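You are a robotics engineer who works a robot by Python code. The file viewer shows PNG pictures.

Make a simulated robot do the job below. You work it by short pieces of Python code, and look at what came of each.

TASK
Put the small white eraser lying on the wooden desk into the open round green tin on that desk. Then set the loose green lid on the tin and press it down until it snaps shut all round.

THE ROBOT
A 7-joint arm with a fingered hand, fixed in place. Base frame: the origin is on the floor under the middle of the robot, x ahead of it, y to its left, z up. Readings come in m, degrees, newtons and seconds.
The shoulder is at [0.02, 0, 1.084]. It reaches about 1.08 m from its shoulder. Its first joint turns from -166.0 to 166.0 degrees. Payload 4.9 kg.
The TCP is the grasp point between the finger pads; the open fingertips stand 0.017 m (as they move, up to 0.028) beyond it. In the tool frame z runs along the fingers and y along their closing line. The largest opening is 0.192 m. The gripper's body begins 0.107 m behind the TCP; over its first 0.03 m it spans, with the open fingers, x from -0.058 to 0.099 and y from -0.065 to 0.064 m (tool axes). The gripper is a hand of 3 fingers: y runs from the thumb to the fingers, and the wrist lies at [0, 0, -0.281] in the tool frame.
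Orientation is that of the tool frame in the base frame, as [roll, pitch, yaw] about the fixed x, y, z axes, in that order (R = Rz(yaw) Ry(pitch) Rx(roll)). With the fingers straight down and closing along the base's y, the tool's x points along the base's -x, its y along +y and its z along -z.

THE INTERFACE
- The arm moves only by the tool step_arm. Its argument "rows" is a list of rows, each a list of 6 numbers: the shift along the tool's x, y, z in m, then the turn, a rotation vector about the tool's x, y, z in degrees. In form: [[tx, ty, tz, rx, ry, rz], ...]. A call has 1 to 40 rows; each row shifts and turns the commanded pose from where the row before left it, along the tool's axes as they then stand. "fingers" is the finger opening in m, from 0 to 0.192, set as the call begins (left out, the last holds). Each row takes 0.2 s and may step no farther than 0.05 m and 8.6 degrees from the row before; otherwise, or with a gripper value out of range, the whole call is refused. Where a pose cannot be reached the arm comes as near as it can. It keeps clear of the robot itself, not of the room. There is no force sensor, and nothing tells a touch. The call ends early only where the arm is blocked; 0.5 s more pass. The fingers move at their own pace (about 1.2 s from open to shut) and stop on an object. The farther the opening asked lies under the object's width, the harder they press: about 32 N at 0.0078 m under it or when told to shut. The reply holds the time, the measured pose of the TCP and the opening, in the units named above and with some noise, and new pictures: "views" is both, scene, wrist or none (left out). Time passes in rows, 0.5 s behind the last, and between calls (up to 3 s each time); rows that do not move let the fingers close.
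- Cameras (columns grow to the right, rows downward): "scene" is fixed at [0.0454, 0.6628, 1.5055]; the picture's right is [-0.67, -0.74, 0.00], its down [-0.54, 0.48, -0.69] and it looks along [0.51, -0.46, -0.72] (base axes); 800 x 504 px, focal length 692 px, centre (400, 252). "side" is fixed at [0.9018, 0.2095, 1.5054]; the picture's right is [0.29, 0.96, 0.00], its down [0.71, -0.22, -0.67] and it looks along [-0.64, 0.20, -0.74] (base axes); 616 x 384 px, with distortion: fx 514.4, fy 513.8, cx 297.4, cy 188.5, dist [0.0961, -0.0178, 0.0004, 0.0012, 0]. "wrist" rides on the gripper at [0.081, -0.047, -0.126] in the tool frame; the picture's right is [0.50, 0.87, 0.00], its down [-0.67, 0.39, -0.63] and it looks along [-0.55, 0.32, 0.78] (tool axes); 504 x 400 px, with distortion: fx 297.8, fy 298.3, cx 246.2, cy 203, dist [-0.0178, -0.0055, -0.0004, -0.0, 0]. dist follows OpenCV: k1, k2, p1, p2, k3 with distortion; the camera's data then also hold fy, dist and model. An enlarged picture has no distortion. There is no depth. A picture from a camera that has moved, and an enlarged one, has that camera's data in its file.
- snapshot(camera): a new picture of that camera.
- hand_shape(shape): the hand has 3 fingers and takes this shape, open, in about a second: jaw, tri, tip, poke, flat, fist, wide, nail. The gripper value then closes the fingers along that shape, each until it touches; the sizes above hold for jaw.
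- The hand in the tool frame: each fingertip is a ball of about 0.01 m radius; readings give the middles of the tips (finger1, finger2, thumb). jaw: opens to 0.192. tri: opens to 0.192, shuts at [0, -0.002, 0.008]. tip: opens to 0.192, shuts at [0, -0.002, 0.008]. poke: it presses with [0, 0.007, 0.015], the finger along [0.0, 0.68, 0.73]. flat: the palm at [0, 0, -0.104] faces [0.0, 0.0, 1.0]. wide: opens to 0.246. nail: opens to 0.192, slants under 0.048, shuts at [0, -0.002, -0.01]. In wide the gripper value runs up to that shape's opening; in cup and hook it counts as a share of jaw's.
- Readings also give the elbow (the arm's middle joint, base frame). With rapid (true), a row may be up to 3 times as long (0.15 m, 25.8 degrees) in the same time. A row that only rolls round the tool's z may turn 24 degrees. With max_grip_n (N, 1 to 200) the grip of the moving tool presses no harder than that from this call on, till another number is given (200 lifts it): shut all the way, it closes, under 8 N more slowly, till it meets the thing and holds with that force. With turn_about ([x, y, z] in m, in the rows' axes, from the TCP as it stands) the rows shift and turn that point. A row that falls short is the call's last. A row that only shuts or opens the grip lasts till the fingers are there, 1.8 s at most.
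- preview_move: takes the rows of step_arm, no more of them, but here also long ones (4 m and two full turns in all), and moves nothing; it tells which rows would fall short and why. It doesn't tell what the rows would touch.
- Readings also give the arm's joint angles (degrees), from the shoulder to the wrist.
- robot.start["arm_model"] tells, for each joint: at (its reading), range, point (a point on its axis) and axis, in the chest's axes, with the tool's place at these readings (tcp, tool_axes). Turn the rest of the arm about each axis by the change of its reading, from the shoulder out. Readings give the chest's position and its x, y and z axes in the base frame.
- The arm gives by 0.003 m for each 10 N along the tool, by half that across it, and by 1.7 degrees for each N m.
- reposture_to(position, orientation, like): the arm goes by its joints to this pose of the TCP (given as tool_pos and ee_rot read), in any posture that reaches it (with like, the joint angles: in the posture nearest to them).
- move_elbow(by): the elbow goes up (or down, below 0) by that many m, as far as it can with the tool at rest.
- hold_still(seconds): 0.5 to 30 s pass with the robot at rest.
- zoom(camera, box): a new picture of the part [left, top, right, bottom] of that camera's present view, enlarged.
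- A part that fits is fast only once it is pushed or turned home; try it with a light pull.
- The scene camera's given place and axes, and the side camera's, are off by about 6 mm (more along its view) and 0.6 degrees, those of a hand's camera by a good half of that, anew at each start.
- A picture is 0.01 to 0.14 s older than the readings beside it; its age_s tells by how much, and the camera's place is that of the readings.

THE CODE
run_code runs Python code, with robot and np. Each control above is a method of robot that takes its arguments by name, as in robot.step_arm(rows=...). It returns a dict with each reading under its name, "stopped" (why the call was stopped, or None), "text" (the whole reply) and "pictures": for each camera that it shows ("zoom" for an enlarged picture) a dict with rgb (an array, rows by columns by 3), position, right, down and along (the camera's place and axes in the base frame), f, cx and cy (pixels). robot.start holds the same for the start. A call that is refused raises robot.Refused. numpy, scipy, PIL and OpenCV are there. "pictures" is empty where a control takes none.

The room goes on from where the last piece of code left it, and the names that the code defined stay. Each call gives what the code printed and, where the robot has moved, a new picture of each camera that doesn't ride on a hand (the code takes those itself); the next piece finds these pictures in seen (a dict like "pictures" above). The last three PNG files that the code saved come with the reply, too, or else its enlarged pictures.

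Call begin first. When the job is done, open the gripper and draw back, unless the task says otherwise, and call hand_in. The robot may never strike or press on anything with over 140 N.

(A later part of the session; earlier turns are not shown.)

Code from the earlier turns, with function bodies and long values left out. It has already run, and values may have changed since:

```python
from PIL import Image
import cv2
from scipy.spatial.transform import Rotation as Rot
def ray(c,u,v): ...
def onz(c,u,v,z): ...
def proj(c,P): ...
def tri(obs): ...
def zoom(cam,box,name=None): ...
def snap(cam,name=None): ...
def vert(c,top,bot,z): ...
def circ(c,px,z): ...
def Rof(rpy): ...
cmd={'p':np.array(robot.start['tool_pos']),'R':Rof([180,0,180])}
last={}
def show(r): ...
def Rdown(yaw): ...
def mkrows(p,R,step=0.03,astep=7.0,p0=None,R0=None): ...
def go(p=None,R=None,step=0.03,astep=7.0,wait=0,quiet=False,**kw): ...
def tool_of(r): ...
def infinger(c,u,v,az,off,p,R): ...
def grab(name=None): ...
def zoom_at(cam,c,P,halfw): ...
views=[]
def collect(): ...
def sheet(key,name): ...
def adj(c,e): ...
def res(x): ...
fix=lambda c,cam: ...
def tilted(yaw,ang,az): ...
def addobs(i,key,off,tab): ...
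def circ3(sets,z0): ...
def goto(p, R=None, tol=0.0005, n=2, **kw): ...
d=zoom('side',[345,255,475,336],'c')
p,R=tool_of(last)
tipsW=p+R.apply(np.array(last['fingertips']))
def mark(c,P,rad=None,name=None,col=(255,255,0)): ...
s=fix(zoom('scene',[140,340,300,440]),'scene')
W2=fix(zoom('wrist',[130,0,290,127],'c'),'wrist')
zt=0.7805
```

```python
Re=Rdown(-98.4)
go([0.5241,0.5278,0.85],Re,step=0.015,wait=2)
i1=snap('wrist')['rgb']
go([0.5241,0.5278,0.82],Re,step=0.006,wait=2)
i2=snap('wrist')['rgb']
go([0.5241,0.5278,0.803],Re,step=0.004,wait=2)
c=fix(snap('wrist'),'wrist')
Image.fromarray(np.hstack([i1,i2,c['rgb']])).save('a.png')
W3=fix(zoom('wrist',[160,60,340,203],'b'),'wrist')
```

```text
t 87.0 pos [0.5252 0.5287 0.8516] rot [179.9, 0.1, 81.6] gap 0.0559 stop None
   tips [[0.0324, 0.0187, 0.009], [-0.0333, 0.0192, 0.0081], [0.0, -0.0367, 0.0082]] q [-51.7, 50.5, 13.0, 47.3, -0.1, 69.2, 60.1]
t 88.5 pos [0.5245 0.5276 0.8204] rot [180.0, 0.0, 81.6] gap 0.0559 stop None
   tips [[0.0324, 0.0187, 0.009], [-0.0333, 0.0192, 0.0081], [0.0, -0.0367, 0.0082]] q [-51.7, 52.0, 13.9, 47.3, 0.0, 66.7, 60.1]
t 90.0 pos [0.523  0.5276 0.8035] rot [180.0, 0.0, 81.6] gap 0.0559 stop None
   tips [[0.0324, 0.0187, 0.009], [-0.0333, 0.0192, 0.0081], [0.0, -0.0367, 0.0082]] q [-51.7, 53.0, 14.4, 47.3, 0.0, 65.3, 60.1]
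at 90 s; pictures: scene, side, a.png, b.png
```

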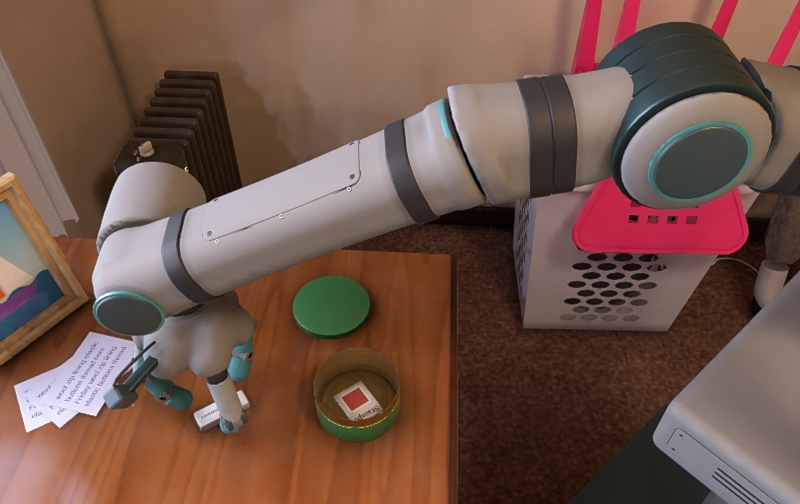

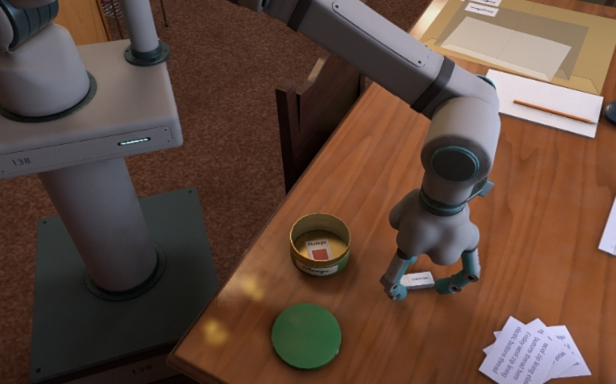

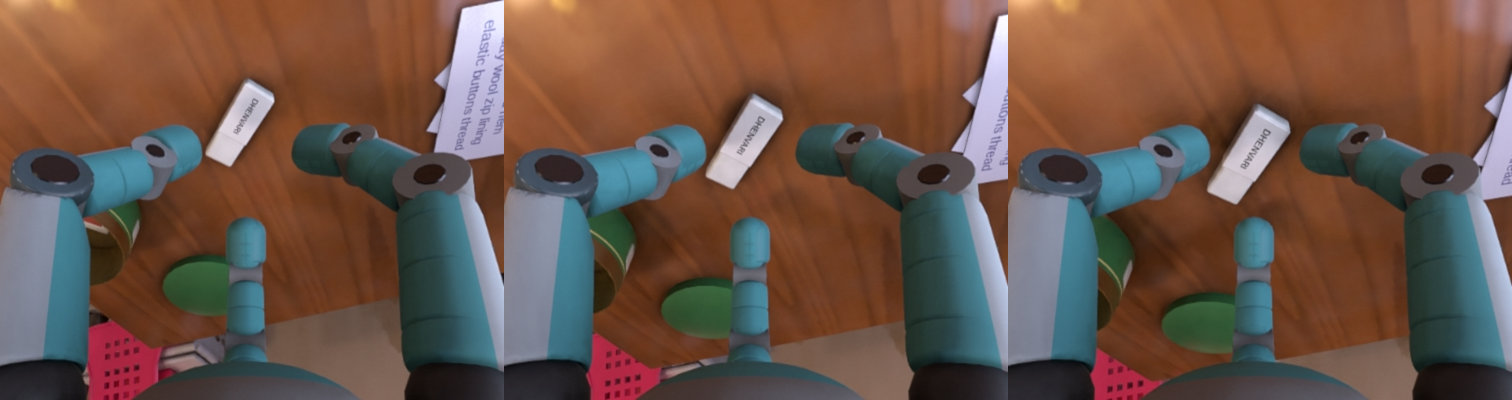

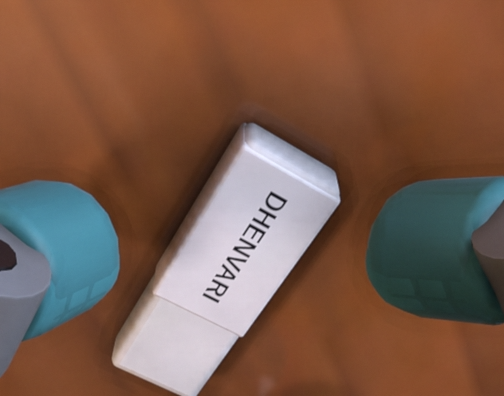

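```python
p,R=tool_of(last)
for k,uv in {'B':(242,337),'C':(154,293),'A':(339,203),'e':(113,363)}.items(): print(k,onz(W3,*uv,zt),R.inv().apply(onz(W3,*uv,zt)-p))
go([0.5247,0.5278,0.7875],Re,step=0.002,wait=2)
i1=snap('wrist')['rgb']
go(fingers=0.044,wait=4)
i2=snap('wrist')['rgb']
go(fingers=0.0,max_grip_n=7,wait=10)
i3=snap('wrist')['rgb']
Image.fromarray(np.hstack([i1,i2,i3])).save('a.png')
s=zoom('scene',[150,360,290,448],'b');d=zoom('side',[370,250,480,319],'c')
```

```text
B [0.5268 0.5187 0.7805] [-0.0082  0.005   0.023 ]
C [0.505  0.5223 0.7805] [-0.0079 -0.017   0.023 ]
A [0.5324 0.556  0.7805] [0.0294 0.0052 0.023 ]
e [0.5022 0.5009 0.7805] [-0.0295 -0.0167  0.023 ]
t 92.1 pos [0.5241 0.5272 0.7884] rot [179.9, 0.0, 81.6] gap 0.0559 stop None
   tips [[0.0324, 0.0187, 0.009], [-0.0333, 0.0192, 0.0081], [0.0, -0.0367, 0.0082]] q [-51.7, 54.4, 14.6, 46.7, -0.1, 64.3, 60.1]
t 94.0 pos [0.5241 0.5274 0.7885] rot [179.9, -0.1, 81.6] gap 0.0454 stop None
   tips [[0.0274, 0.0155, 0.0077], [-0.0279, 0.0162, 0.0084], [0.0002, -0.0319, 0.0077]] q [-51.7, 54.3, 14.7, 46.7, 0.0, 64.2, 60.1]
t 96.4 pos [0.5229 0.5287 0.7886] rot [-179.9, 0.0, 81.7] gap 0.0264 stop None
   tips [[0.0136, 0.0115, 0.0061], [-0.0135, 0.0108, 0.0057], [0.0, -0.0259, 0.0083]] q [-51.6, 54.4, 14.6, 46.6, 0.1, 64.5, 60.0]
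at 96 s; pictures: scene, side, a.png, b.png, c.png
```

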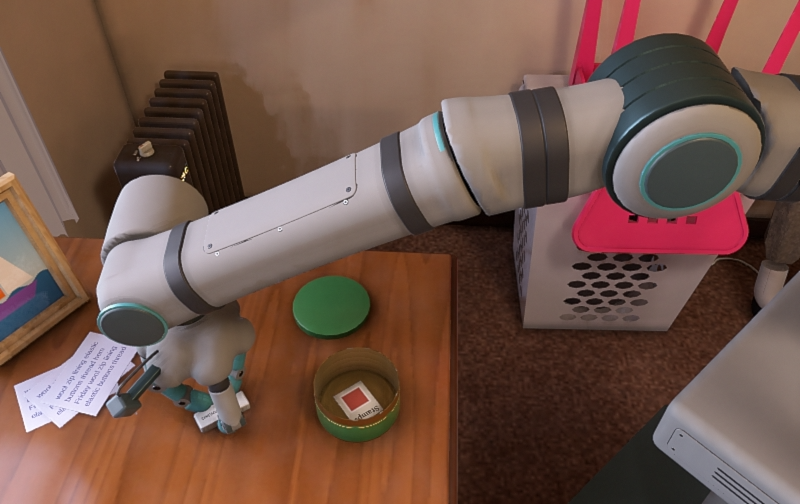

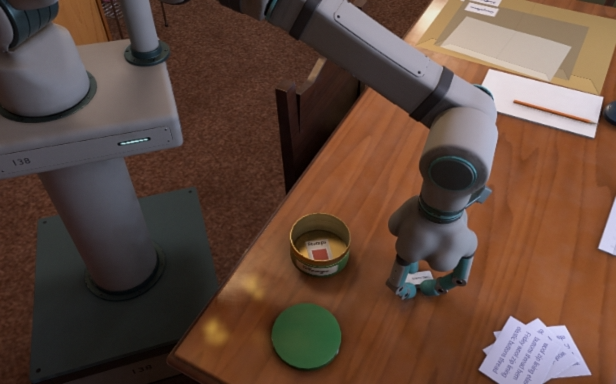

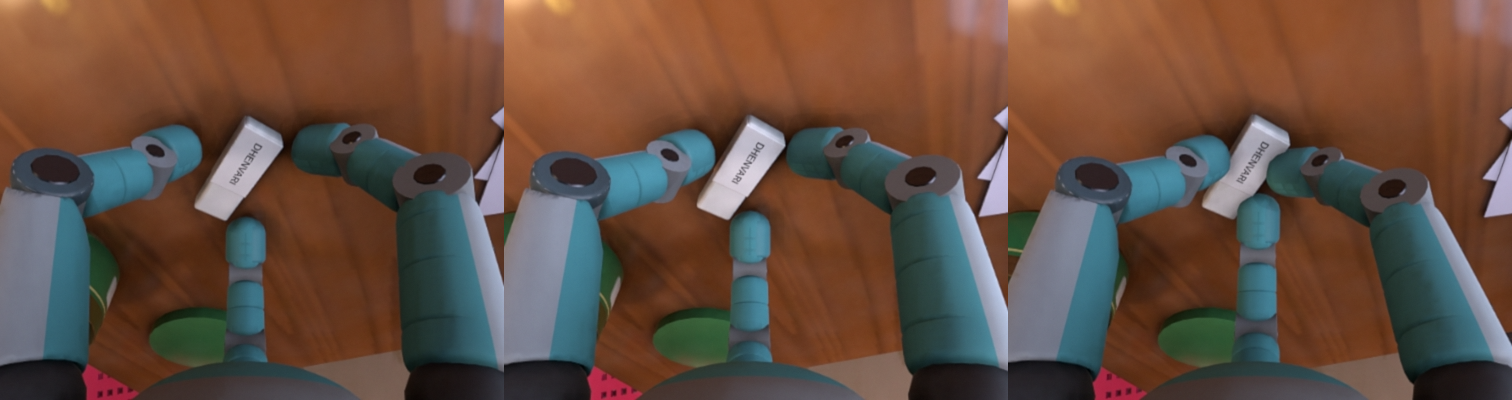

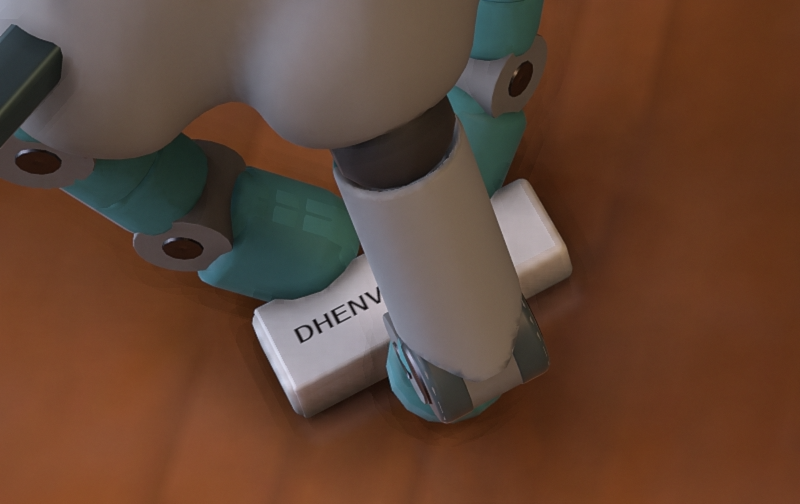

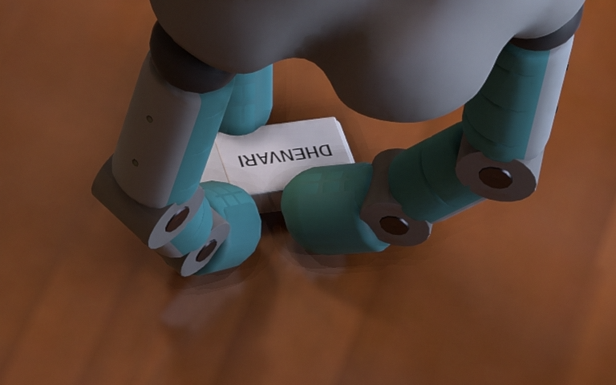

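```python
go(cmd['p']+[0,0,0.010],step=0.002,wait=3)
c=zoom('wrist',[160,80,340,223],'a')
s=zoom('scene',[150,360,290,448],'b');d=zoom('side',[370,250,480,319],'c')
```

```text
t 98.1 pos [0.5243 0.5282 0.798 ] rot [-180.0, 0.0, 81.7] gap 0.0254 stop None
   tips [[0.0116, 0.0092, 0.0049], [-0.0121, 0.0092, 0.0052], [-0.0001, -0.0225, 0.0069]] q [-51.7, 53.6, 14.4, 46.9, 0.0, 65.0, 60.1]
at 98 s; pictures: scene, side, a.png, b.png, c.png
```

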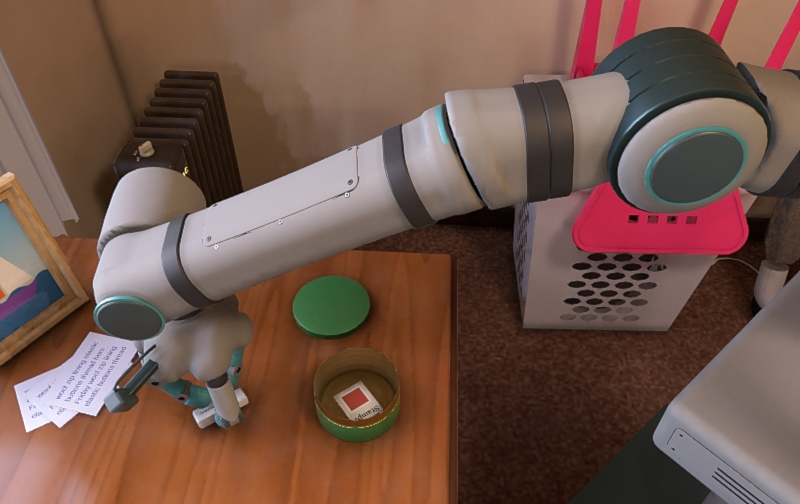

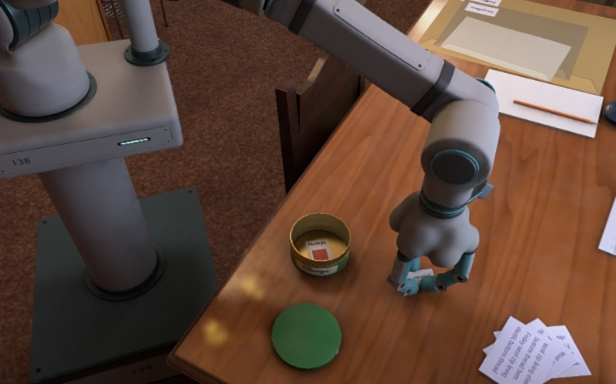

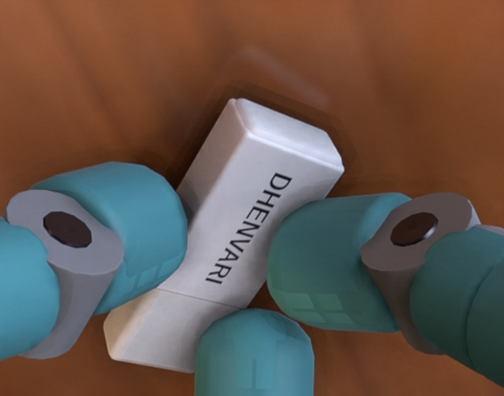

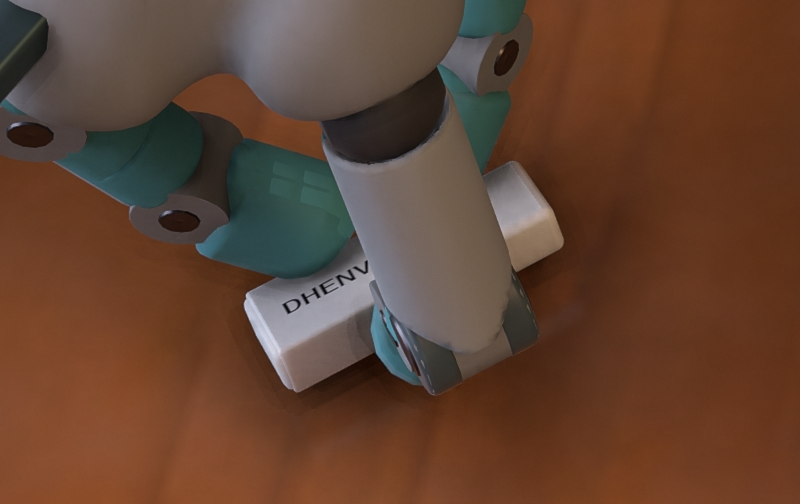

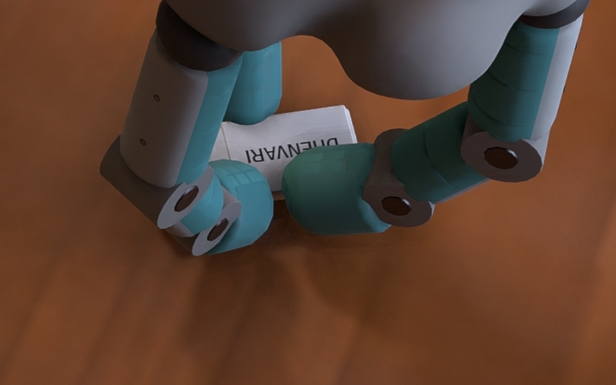

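```python
go(cmd['p']+[0,0,-0.007],step=0.002,wait=1)
go(fingers=0.056,wait=6)
go([0.5247,0.5278,0.792],Re,step=0.002,wait=2)
W3=fix(zoom('wrist',[160,80,340,223],'a'),'wrist')
s=zoom('scene',[150,360,290,448],'b')
```

```text
t 99.3 pos [0.525  0.5278 0.7942] rot [179.8, -0.1, 81.7] gap 0.0254 stop None
   tips [[0.011, 0.0099, 0.0052], [-0.0121, 0.0092, 0.0052], [-0.0001, -0.0225, 0.0069]] q [-51.6, 54.0, 14.5, 46.8, -0.1, 64.6, 60.0]
t 101.5 pos [0.525  0.5265 0.7924] rot [179.9, 0.0, 81.7] gap 0.0564 stop None
   tips [[0.0334, 0.0192, 0.0082], [-0.0318, 0.0192, 0.0084], [0.0005, -0.0376, 0.0078]] q [-51.6, 54.1, 14.6, 46.8, 0.0, 64.4, 60.0]
t 102.2 pos [0.5246 0.5263 0.7936] rot [179.9, 0.0, 81.7] gap 0.0564 stop None
   tips [[0.0334, 0.0192, 0.0082], [-0.0318, 0.0192, 0.0084], [0.0005, -0.0376, 0.0078]] q [-51.5, 53.7, 14.7, 47.1, 0.0, 64.4, 60.0]
at 102 s; pictures: scene, side, a.png, b.png
```

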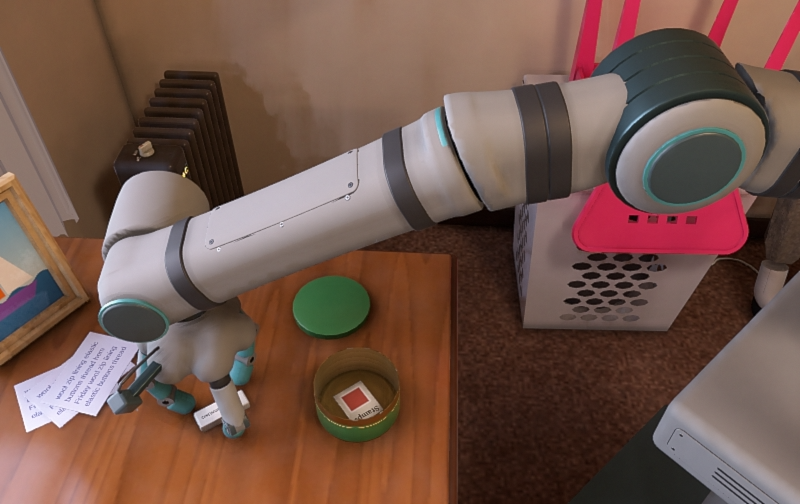

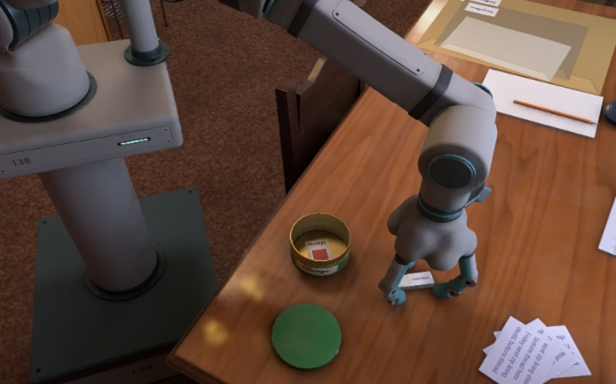

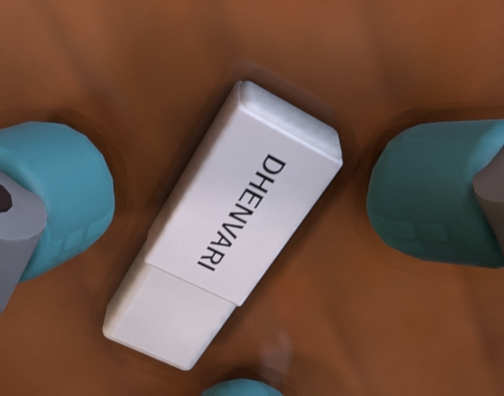

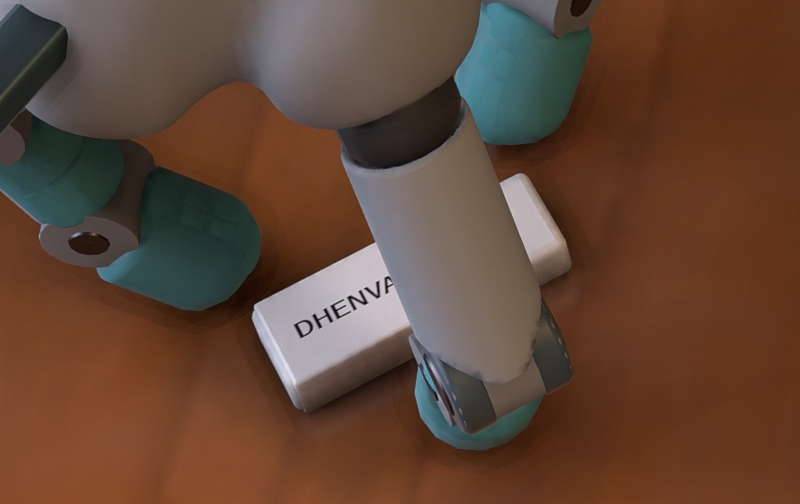

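```python
p,R=tool_of(last)
for k,uv in {'B':(239,306),'C':(145,262),'A':(342,166),'e':(104,333)}.items(): print(k,onz(W3,*uv,zt),R.inv().apply(onz(W3,*uv,zt)-p))
go(fingers=0.048,wait=3,quiet=True)
for z in [0.789,0.788,0.787,0.786,0.785,0.784,0.783]:
    go([0.5247,0.5278,z],Re,step=0.002,wait=2,quiet=True)
    print(z,last['tool_pos'],last['ee_rot'],last['fingertips'])
    if last['tool_pos'][2]-z>0.0025: break
s=zoom('scene',[150,360,290,448],'b')
```

```text
B [0.5287 0.5182 0.7805] [-0.0074  0.0052  0.0131]
C [0.507  0.5213 0.7805] [-0.0075 -0.0167  0.0131]
A [0.5343 0.5554 0.7805] [0.0302 0.0054 0.0131]
e [0.5044 0.5004 0.7805] [-0.0285 -0.0162  0.0131]
0.789 [0.5254, 0.5275, 0.7906] [179.9, 0.0, 81.7] [[0.029, 0.0175, 0.0086], [-0.029, 0.0166, 0.008], [-0.0003, -0.0335, 0.0076]]
0.788 [0.5254, 0.5276, 0.7906] [179.9, 0.0, 81.7] [[0.029, 0.0175, 0.0086], [-0.029, 0.0166, 0.008], [-0.0003, -0.0335, 0.0076]]
at 106 s; pictures: scene, side, b.png
```

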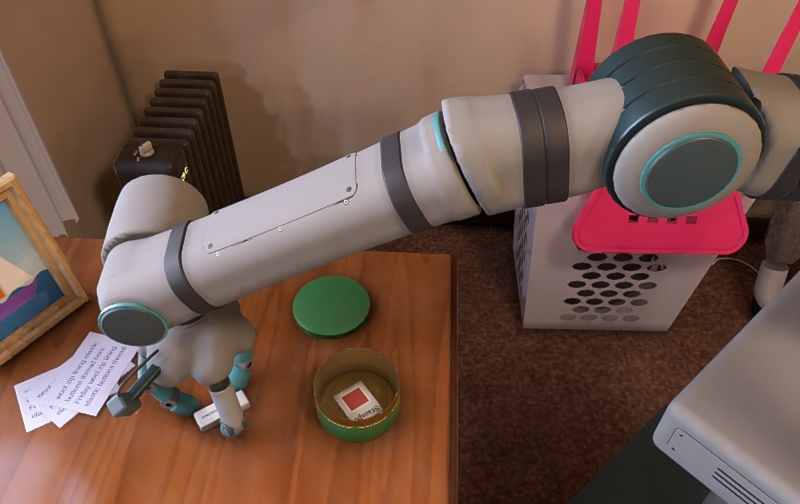

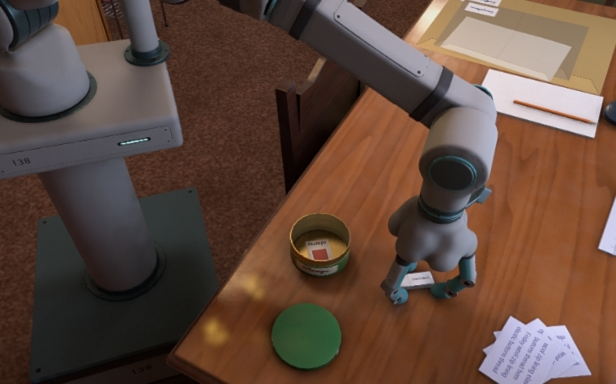

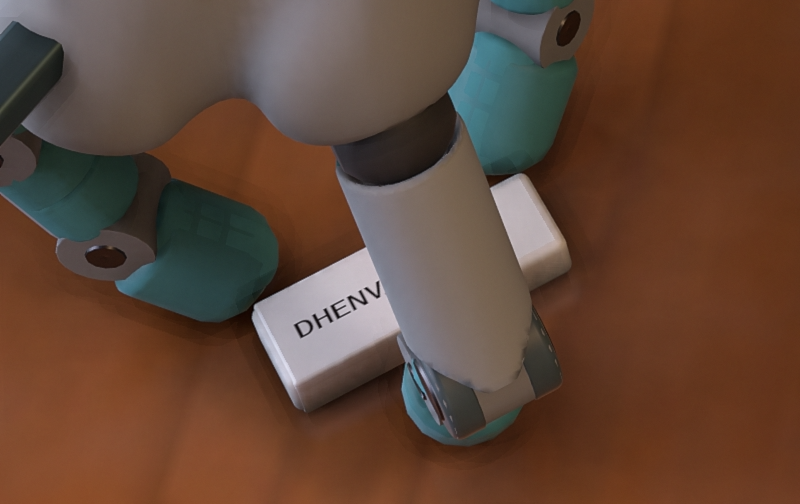

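```python
for z in [0.787,0.786,0.785,0.784]:
    go([0.5247,0.5278,z],Re,step=0.002,wait=2,quiet=True)
    print(z,last['tool_pos'],last['ee_rot'],last['fingertips'],last['joint angles'])
    if last['tool_pos'][2]-z>0.004: break
s=zoom('scene',[150,360,290,448],'b');d=zoom('side',[370,250,480,319],'c')
```

```text
0.787 [0.5241, 0.5267, 0.789] [179.9, -0.1, 81.7] [[0.029, 0.0175, 0.0086], [-0.029, 0.0166, 0.008], [0.0, -0.0335, 0.0079]] [-51.6, 54.1, 14.7, 46.9, 0.0, 64.2, 60.0]
0.786 [0.5242, 0.5267, 0.7889] [179.9, 0.0, 81.7] [[0.029, 0.0175, 0.0086], [-0.029, 0.0166, 0.008], [0.0001, -0.034, 0.0077]] [-51.6, 54.2, 14.7, 46.9, 0.0, 64.2, 60.0]
0.785 [0.5244, 0.5269, 0.7888] [179.9, 0.0, 81.7] [[0.0288, 0.0166, 0.0068], [-0.0291, 0.0159, 0.0064], [0.0001, -0.034, 0.0077]] [-51.6, 54.3, 14.7, 46.8, 0.0, 64.3, 59.9]
0.784 [0.5246, 0.528, 0.7901] [179.9, 0.2, 81.6] [[0.0288, 0.0166, 0.0072], [-0.0285, 0.0163, 0.0083], [0.0001, -0.034, 0.0077]] [-51.6, 54.5, 14.6, 46.6, -0.1, 64.4, 60.1]
at 109 s; pictures: scene, side, b.png, c.png
```

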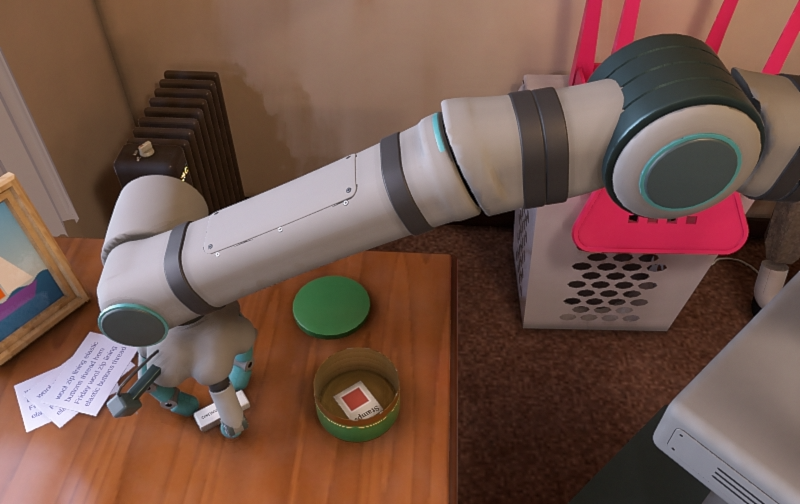

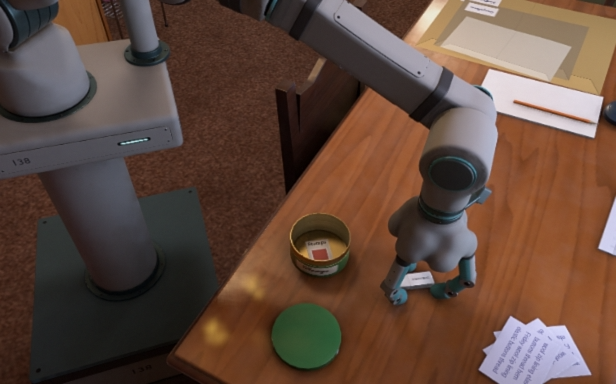

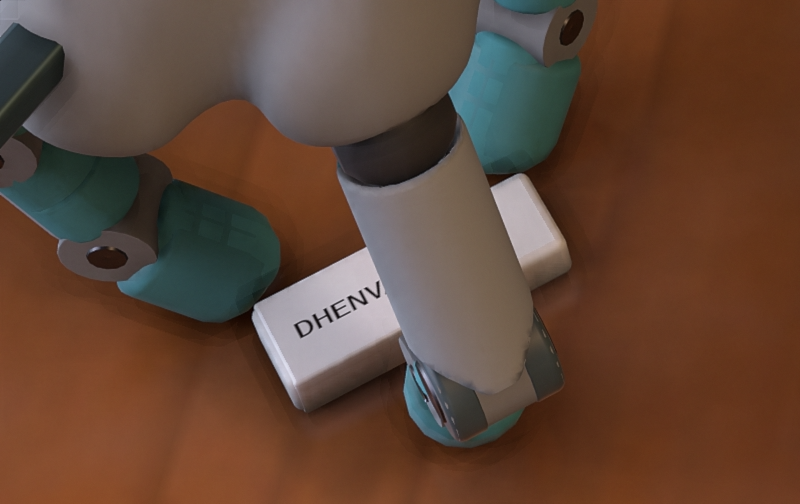

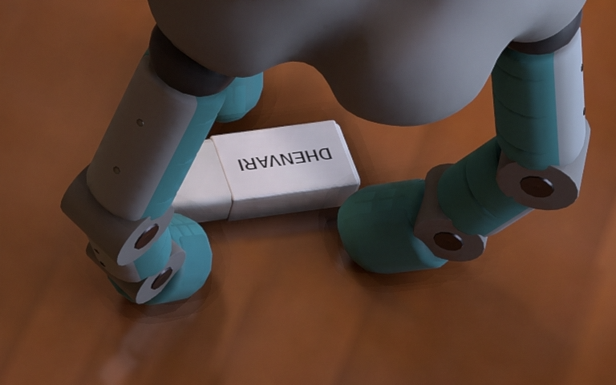

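```python
go([0.5255,0.5272,0.7865],Re,step=0.002,wait=1)
go(fingers=0.031,max_grip_n=5,wait=12)
c=zoom('wrist',[160,80,340,223],'a')
s=zoom('scene',[150,360,290,448],'b');d=zoom('side',[370,250,480,319],'c')
```

```text
t 109.3 pos [0.5244 0.5277 0.7901] rot [179.9, 0.2, 81.6] gap 0.0475 stop None
   tips [[0.0288, 0.0166, 0.0072], [-0.0294, 0.0171, 0.0083], [-0.0005, -0.0333, 0.008]] q [-51.6, 54.4, 14.6, 46.7, -0.2, 64.4, 60.1]
t 112.1 pos [0.5241 0.5261 0.7891] rot [-179.9, 0.0, 81.6] gap 0.0348 stop None
   tips [[0.0187, 0.0123, 0.0065], [-0.0192, 0.0129, 0.0048], [0.0005, -0.0258, 0.0069]] q [-51.6, 54.5, 14.6, 46.6, 0.2, 64.4, 59.9]
at 112 s; pictures: scene, side, a.png, b.png, c.png
```

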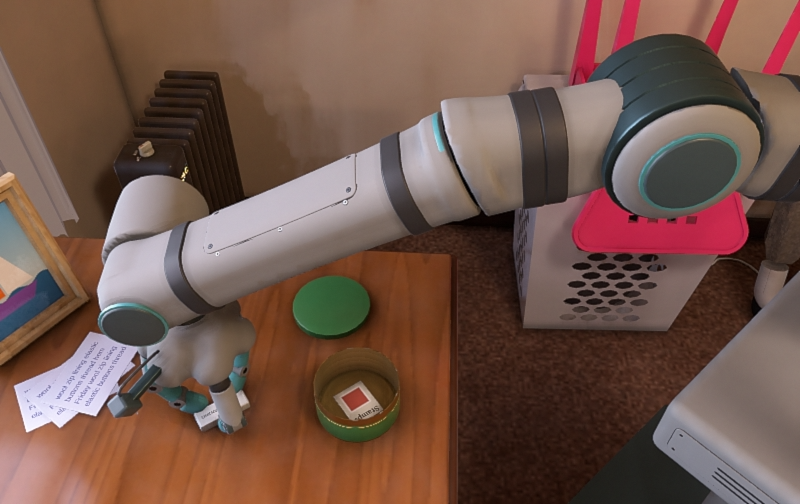

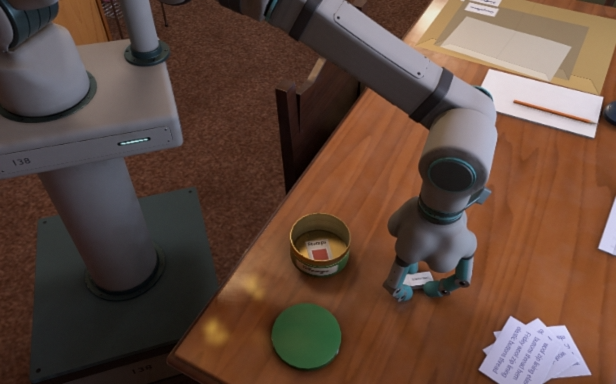

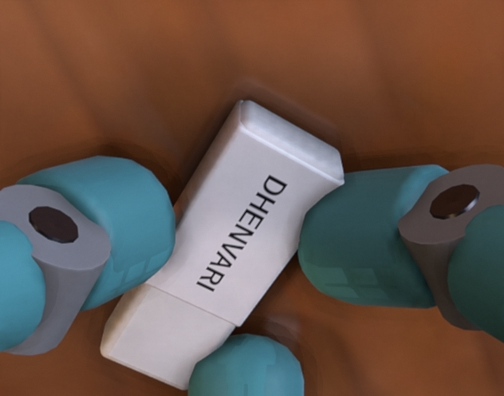

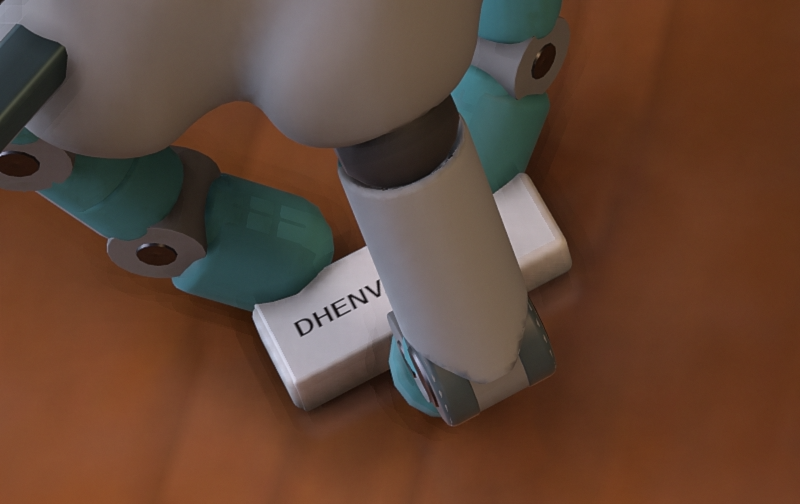

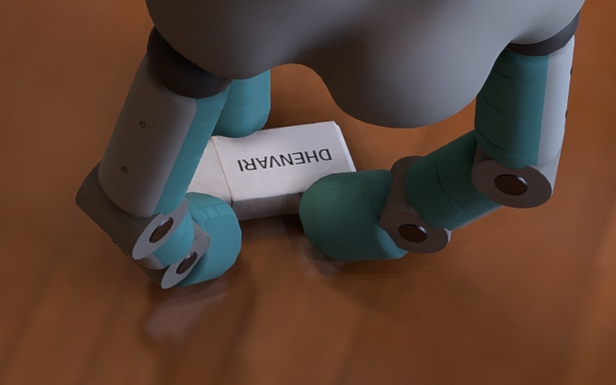

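```python
go(cmd['p']+[0,0,0.012],step=0.002,wait=2)
c1=zoom('wrist',[160,80,340,223])
r=robot.hold_still(seconds=4);show(r)
c2=zoom('wrist',[160,80,340,223])
Image.fromarray(np.hstack([c1['rgb'],c2['rgb']])).save('a.png')
s=zoom('scene',[150,360,290,448],'b');d=zoom('side',[370,250,480,319],'c')
```

```text
t 113.8 pos [0.5256 0.5271 0.7982] rot [-179.9, 0.0, 81.6] gap 0.0344 stop None
   tips [[0.0187, 0.0123, 0.0065], [-0.0192, 0.0129, 0.0048], [0.0005, -0.0258, 0.0069]] q [-51.6, 53.7, 14.4, 46.8, 0.0, 65.1, 60.0]
t 117.8 pos [0.5257 0.5272 0.7981] rot [-179.9, 0.0, 81.6] gap 0.0344 stop None
   tips [[0.0187, 0.0123, 0.0065], [-0.0192, 0.0129, 0.0048], [0.0005, -0.0258, 0.0069]] q [-51.6, 53.7, 14.4, 46.8, 0.0, 65.1, 60.0]
at 118 s; pictures: scene, side, a.png, b.png, c.png
```

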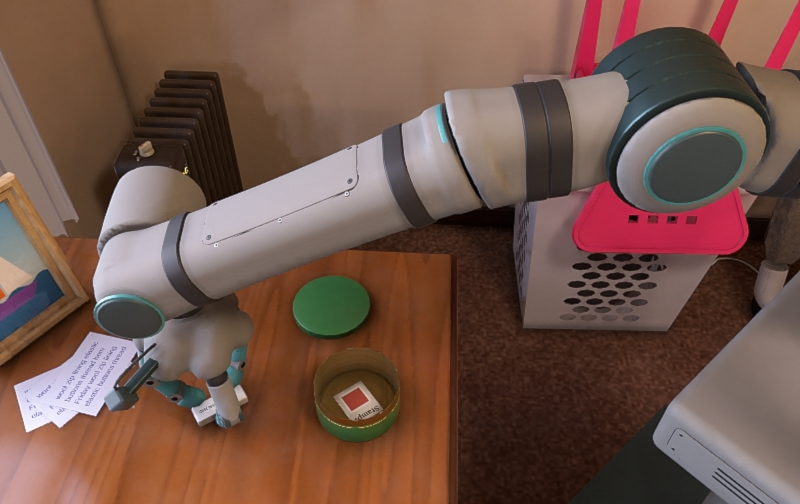

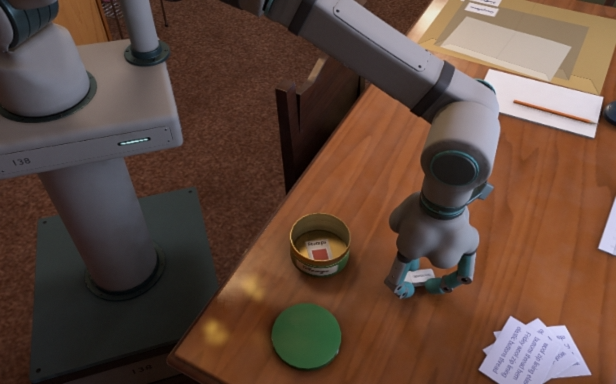

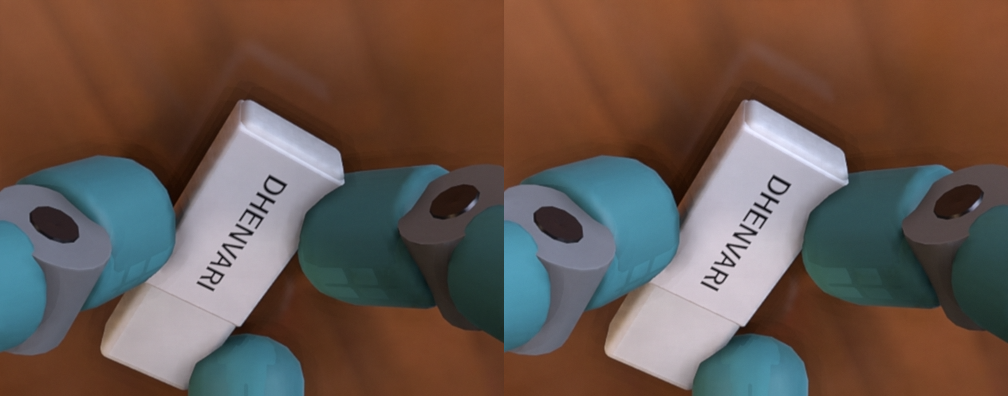

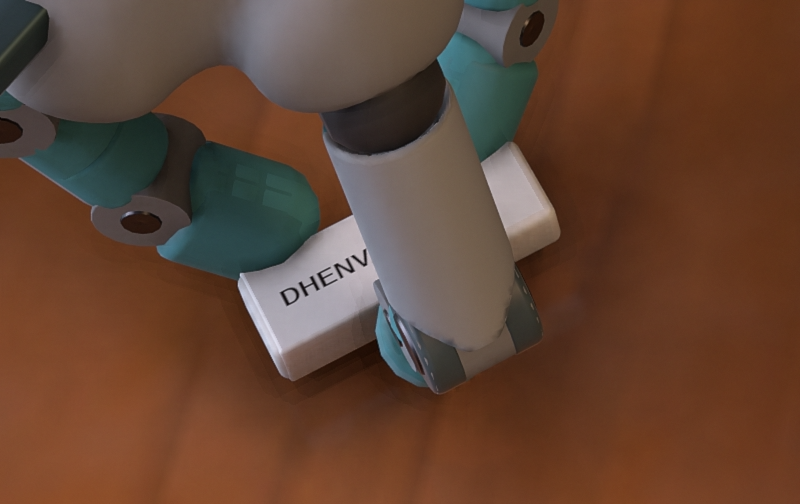

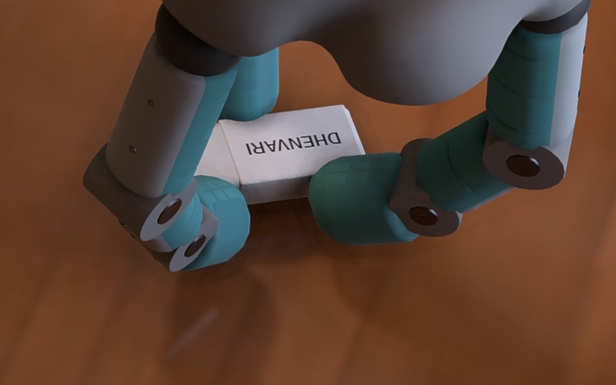

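```python
p,R=tool_of(last);cc=fix(c2,'wrist')
for off in (0.009,0.011):
    print(off,infinger(cc,452,203,32,off,p,R),infinger(cc,53,224,-90,off,p,R))
print('pad back',infinger(cc,445,166,32,0.003,p,R),infinger(cc,360,168,32,0.003,p,R),infinger(cc,15,185,-90,0.003,p,R),infinger(cc,105,156,-90,0.003,p,R))
go([0.5255,0.5272,0.86],Re,step=0.008,quiet=True)
go([0.418,0.399,0.86],Re,step=0.012,wait=3)
c=fix(snap('wrist','a'),'wrist')
s=fix(zoom('scene',[270,320,440,450],'b'),'scene');d=fix(zoom('side',[255,190,385,285],'c'),'side')
```

```text
0.009 [ 0.0433 -0.0078] [ 0.0401 -0.0141]
0.011 [ 0.0434 -0.0109] [ 0.0403 -0.0171]
pad back [0.0445 0.0144] [0.0288 0.0277] [0.0476 0.0011] [0.0341 0.0257]
t 123.3 pos [0.418  0.3992 0.8611] rot [-179.9, 0.0, 81.6] gap 0.0344 stop None
   tips [[0.0184, 0.012, 0.0057], [-0.0192, 0.0129, 0.0048], [0.0005, -0.0258, 0.0069]] q [-52.0, 15.8, 26.6, 84.8, 0.0, 52.8, 60.5]
at 123 s; pictures: scene, side, a.png, b.png, c.png
```

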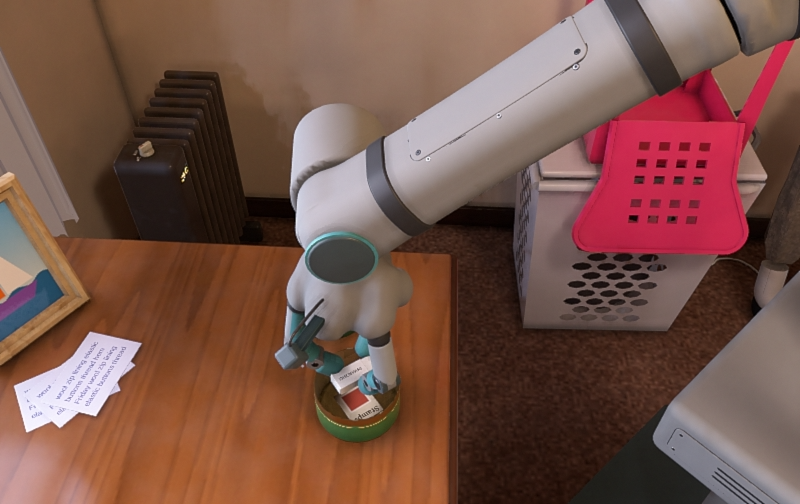

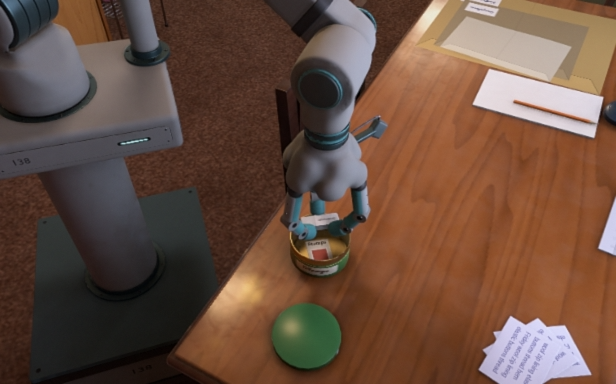

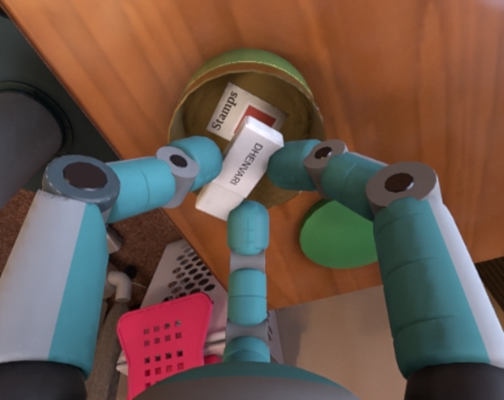

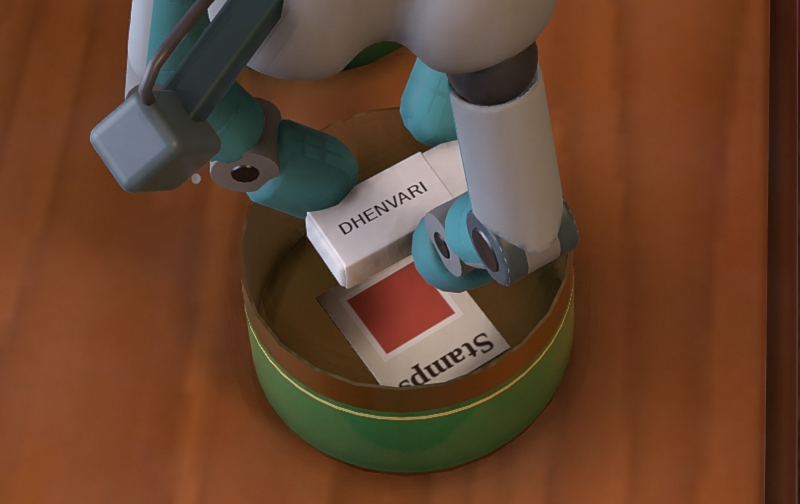

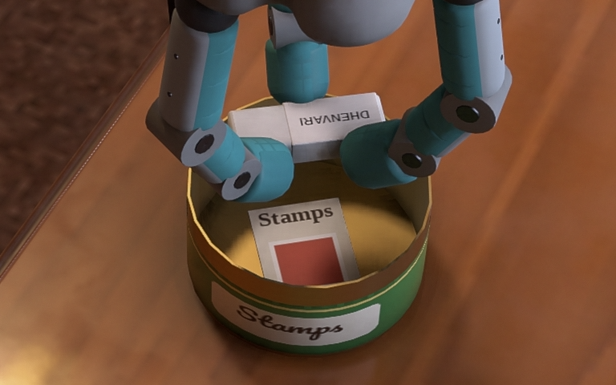

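```python
from scipy.optimize import minimize
def finger_pts(prof,az):
    P=[]
    er=np.array([np.cos(np.radians(az)),np.sin(np.radians(az)),0])
    for (a,b) in zip(prof[:-1],prof[1:]):
        for t in np.linspace(0,1,8):
            q=np.array(a)*(1-t)+np.array(b)*t;P.append(er*q[0]+[0,0,q[1]])
    return np.array(P)
fc=[(0.0225,0.006),(0.0435,-0.009),(0.064,-0.048),(0.05,-0.105)]
fo=[(0.031,0.008),(0.050,-0.011),(0.067,-0.050),(0.05,-0.105)]
tc=[(0.026,0.007),(0.040,-0.015),(0.067,-0.047),(0.05,-0.105)]
to=[(0.031,0.008),(0.045,-0.015),(0.069,-0.048),(0.05,-0.105)]
HP=np.vstack([finger_pts(f,a) for f in (fc,fo) for a in (31,149)]+[finger_pts(f,-90) for f in (tc,to)])
EC=np.array([0.001,-0.0065,0.014])
EP=np.array([EC+[sx*0.030,sy*0.011,sz*0.0056] for sx in (-1,1) for sy in (-1,1) for sz in (-1,1)])
def clear(x):
    R=Rot.from_rotvec([x[3],x[4],0])*Rdown(0)
    Q=x[:3]+R.apply(HP);rr=np.hypot(Q[:,0],Q[:,1])
    d=np.where(Q[:,2]>0,np.hypot(rr-0.0493,Q[:,2]),0.0493-rr)-0.012
    Eq=x[:3]+R.apply(EP)
    return np.concatenate([d-0.0025,0.046-np.hypot(Eq[:,0],Eq[:,1]),Eq[:,2]+0.044])
def obj(x): return (x[:3]+(Rot.from_rotvec([x[3],x[4],0])*Rdown(0)).apply(EC))[2]
for lim in (0.0,0.3,0.6,0.9):
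    best=None
    for t in range(12):
        x0=np.array([0,0,0.03,*np.random.uniform(-lim,lim,2)])
        s_=minimize(obj,x0,constraints={'type':'ineq','fun':clear},bounds=[(-.05,.05),(-.05,.05),(-.05,.1),(-lim,lim+1e-9),(-lim,lim+1e-9)],method='SLSQP')
        if s_.success and (best is None or s_.fun<best.fun): best=s_
    x=best.x;R=Rot.from_rotvec([x[3],x[4],0])*Rdown(0)
    print(lim,x[:3],np.degrees(x[3:]),'com',round(best.fun,4),'lowest',(x[:3]+R.apply(EP))[:,2].min().round(4))
def ring(c,ctr,rad,im=None,col=(255,255,0)):
    im=c['rgb'].copy() if im is None else im
    a=np.linspace(0,2*np.pi,49)
    for u,v in proj(c,np.array(ctr)+np.stack([rad*np.cos(a),rad*np.sin(a),0*a],1)): cv2.circle(im,(int(round(u)),int(round(v))),1,col,-1)
    return im
TIN=np.array([0.4179,0.3987,0.8193])
v=views[7];cc=fix(v['tin'],'wrist');i1=ring(cc,TIN,0.0499)
cc=fix(views[6]['tin'],'wrist');i2=ring(cc,TIN,0.0499)
cc=fix(views[5]['tin'],'wrist');i3=ring(cc,TIN,0.0499)
cc=fix(views[1]['tin'],'wrist');i4=ring(cc,TIN,0.0499)
rs=lambda i:cv2.resize(i,(756,600))
Image.fromarray(np.vstack([np.hstack([rs(i1),rs(i2)]),np.hstack([rs(i3),rs(i4)])])).save('a.png')
```

```text
0.0 [-0.     -0.002   0.0091] [0. 0.] com -0.0049 lowest -0.0105
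0.3 [0.0006 0.0023 0.0085] [ 8.5819 -1.1569] com -0.0064 lowest -0.0141
0.6 [0.0006 0.0023 0.0085] [ 8.5819 -1.1569] com -0.0064 lowest -0.0141
0.9 [0.0006 0.0023 0.0085] [ 8.5819 -1.157 ] com -0.0064 lowest -0.0141
at 123 s; pictures: a.png
```

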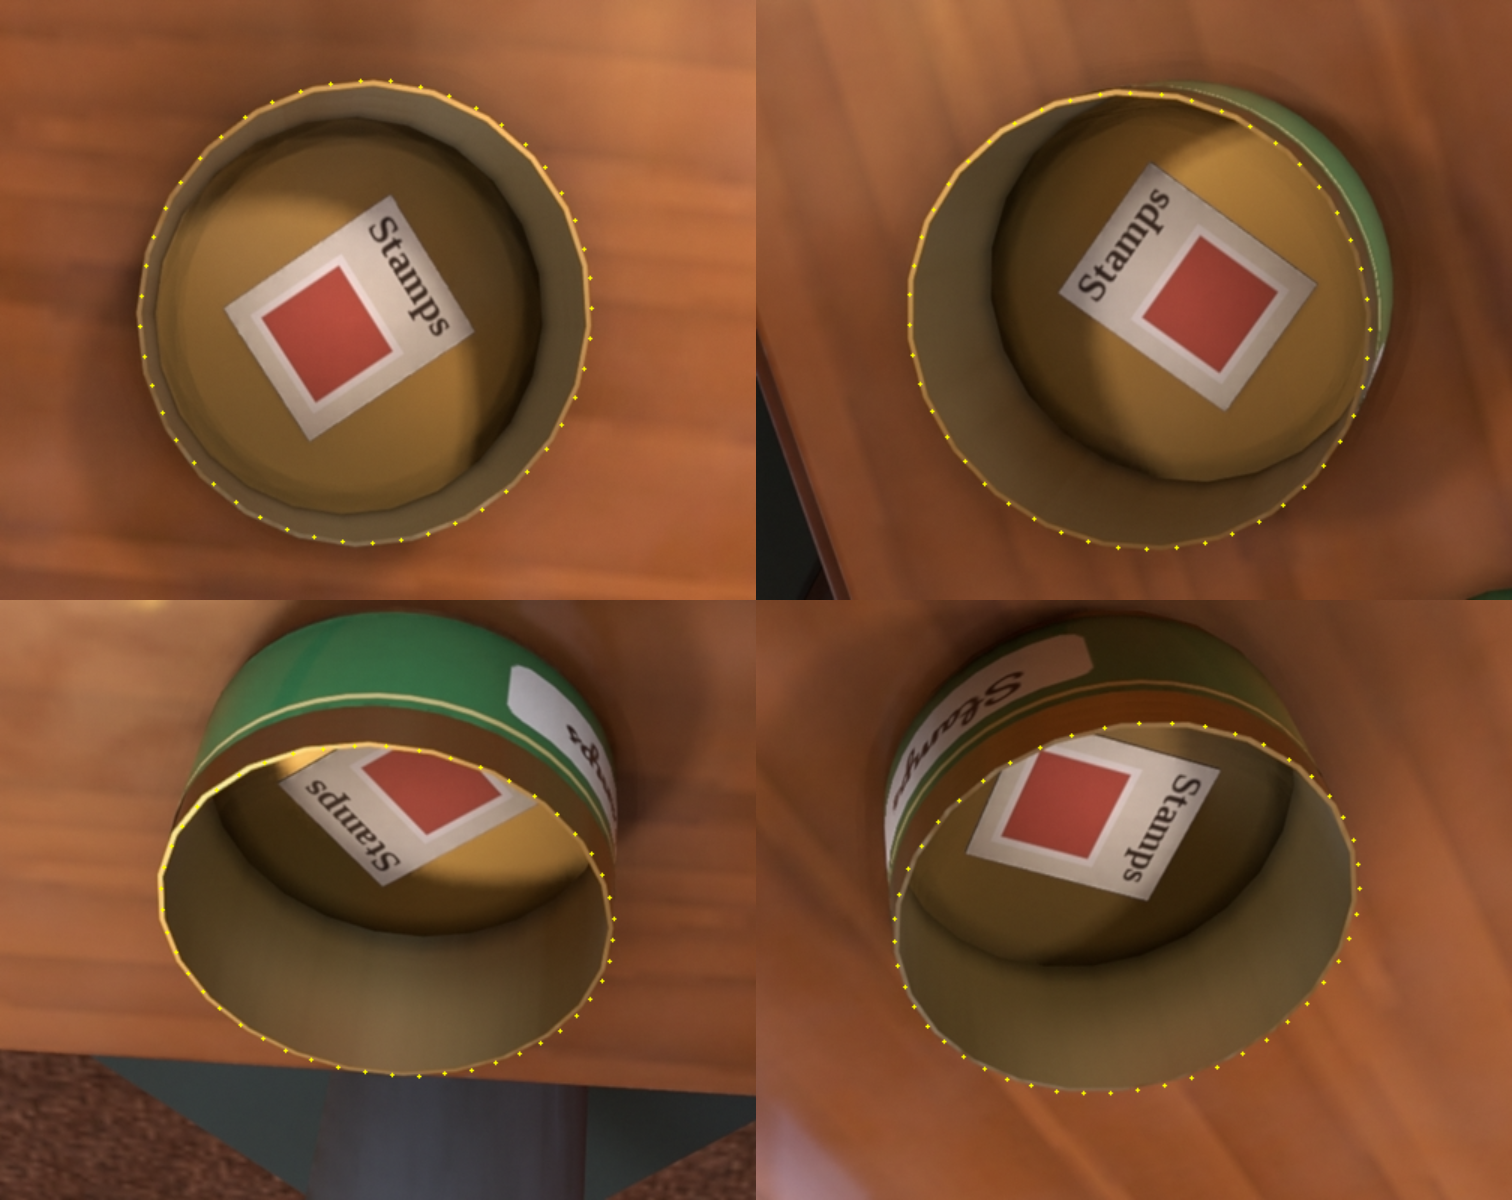

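```python
go([0.4168,0.3988,0.84],Re,step=0.005,quiet=True)
go([0.4168,0.3988,0.826],Re,step=0.003,wait=3)
c=fix(zoom('wrist',[120,40,380,246],'a'),'wrist')
s=fix(zoom('scene',[280,335,430,450],'b'),'scene');d=fix(zoom('side',[265,200,375,280],'c'),'side')
```

```text
t 126.4 pos [0.4163 0.3981 0.8269] rot [-179.9, 0.0, 81.6] gap 0.0344 stop None
   tips [[0.019, 0.0131, 0.0066], [-0.0192, 0.0129, 0.0048], [0.0005, -0.0258, 0.0069]] q [-52.1, 17.8, 28.2, 84.9, -0.1, 49.1, 60.5]
at 126 s; pictures: scene, side, a.png, b.png, c.png
```

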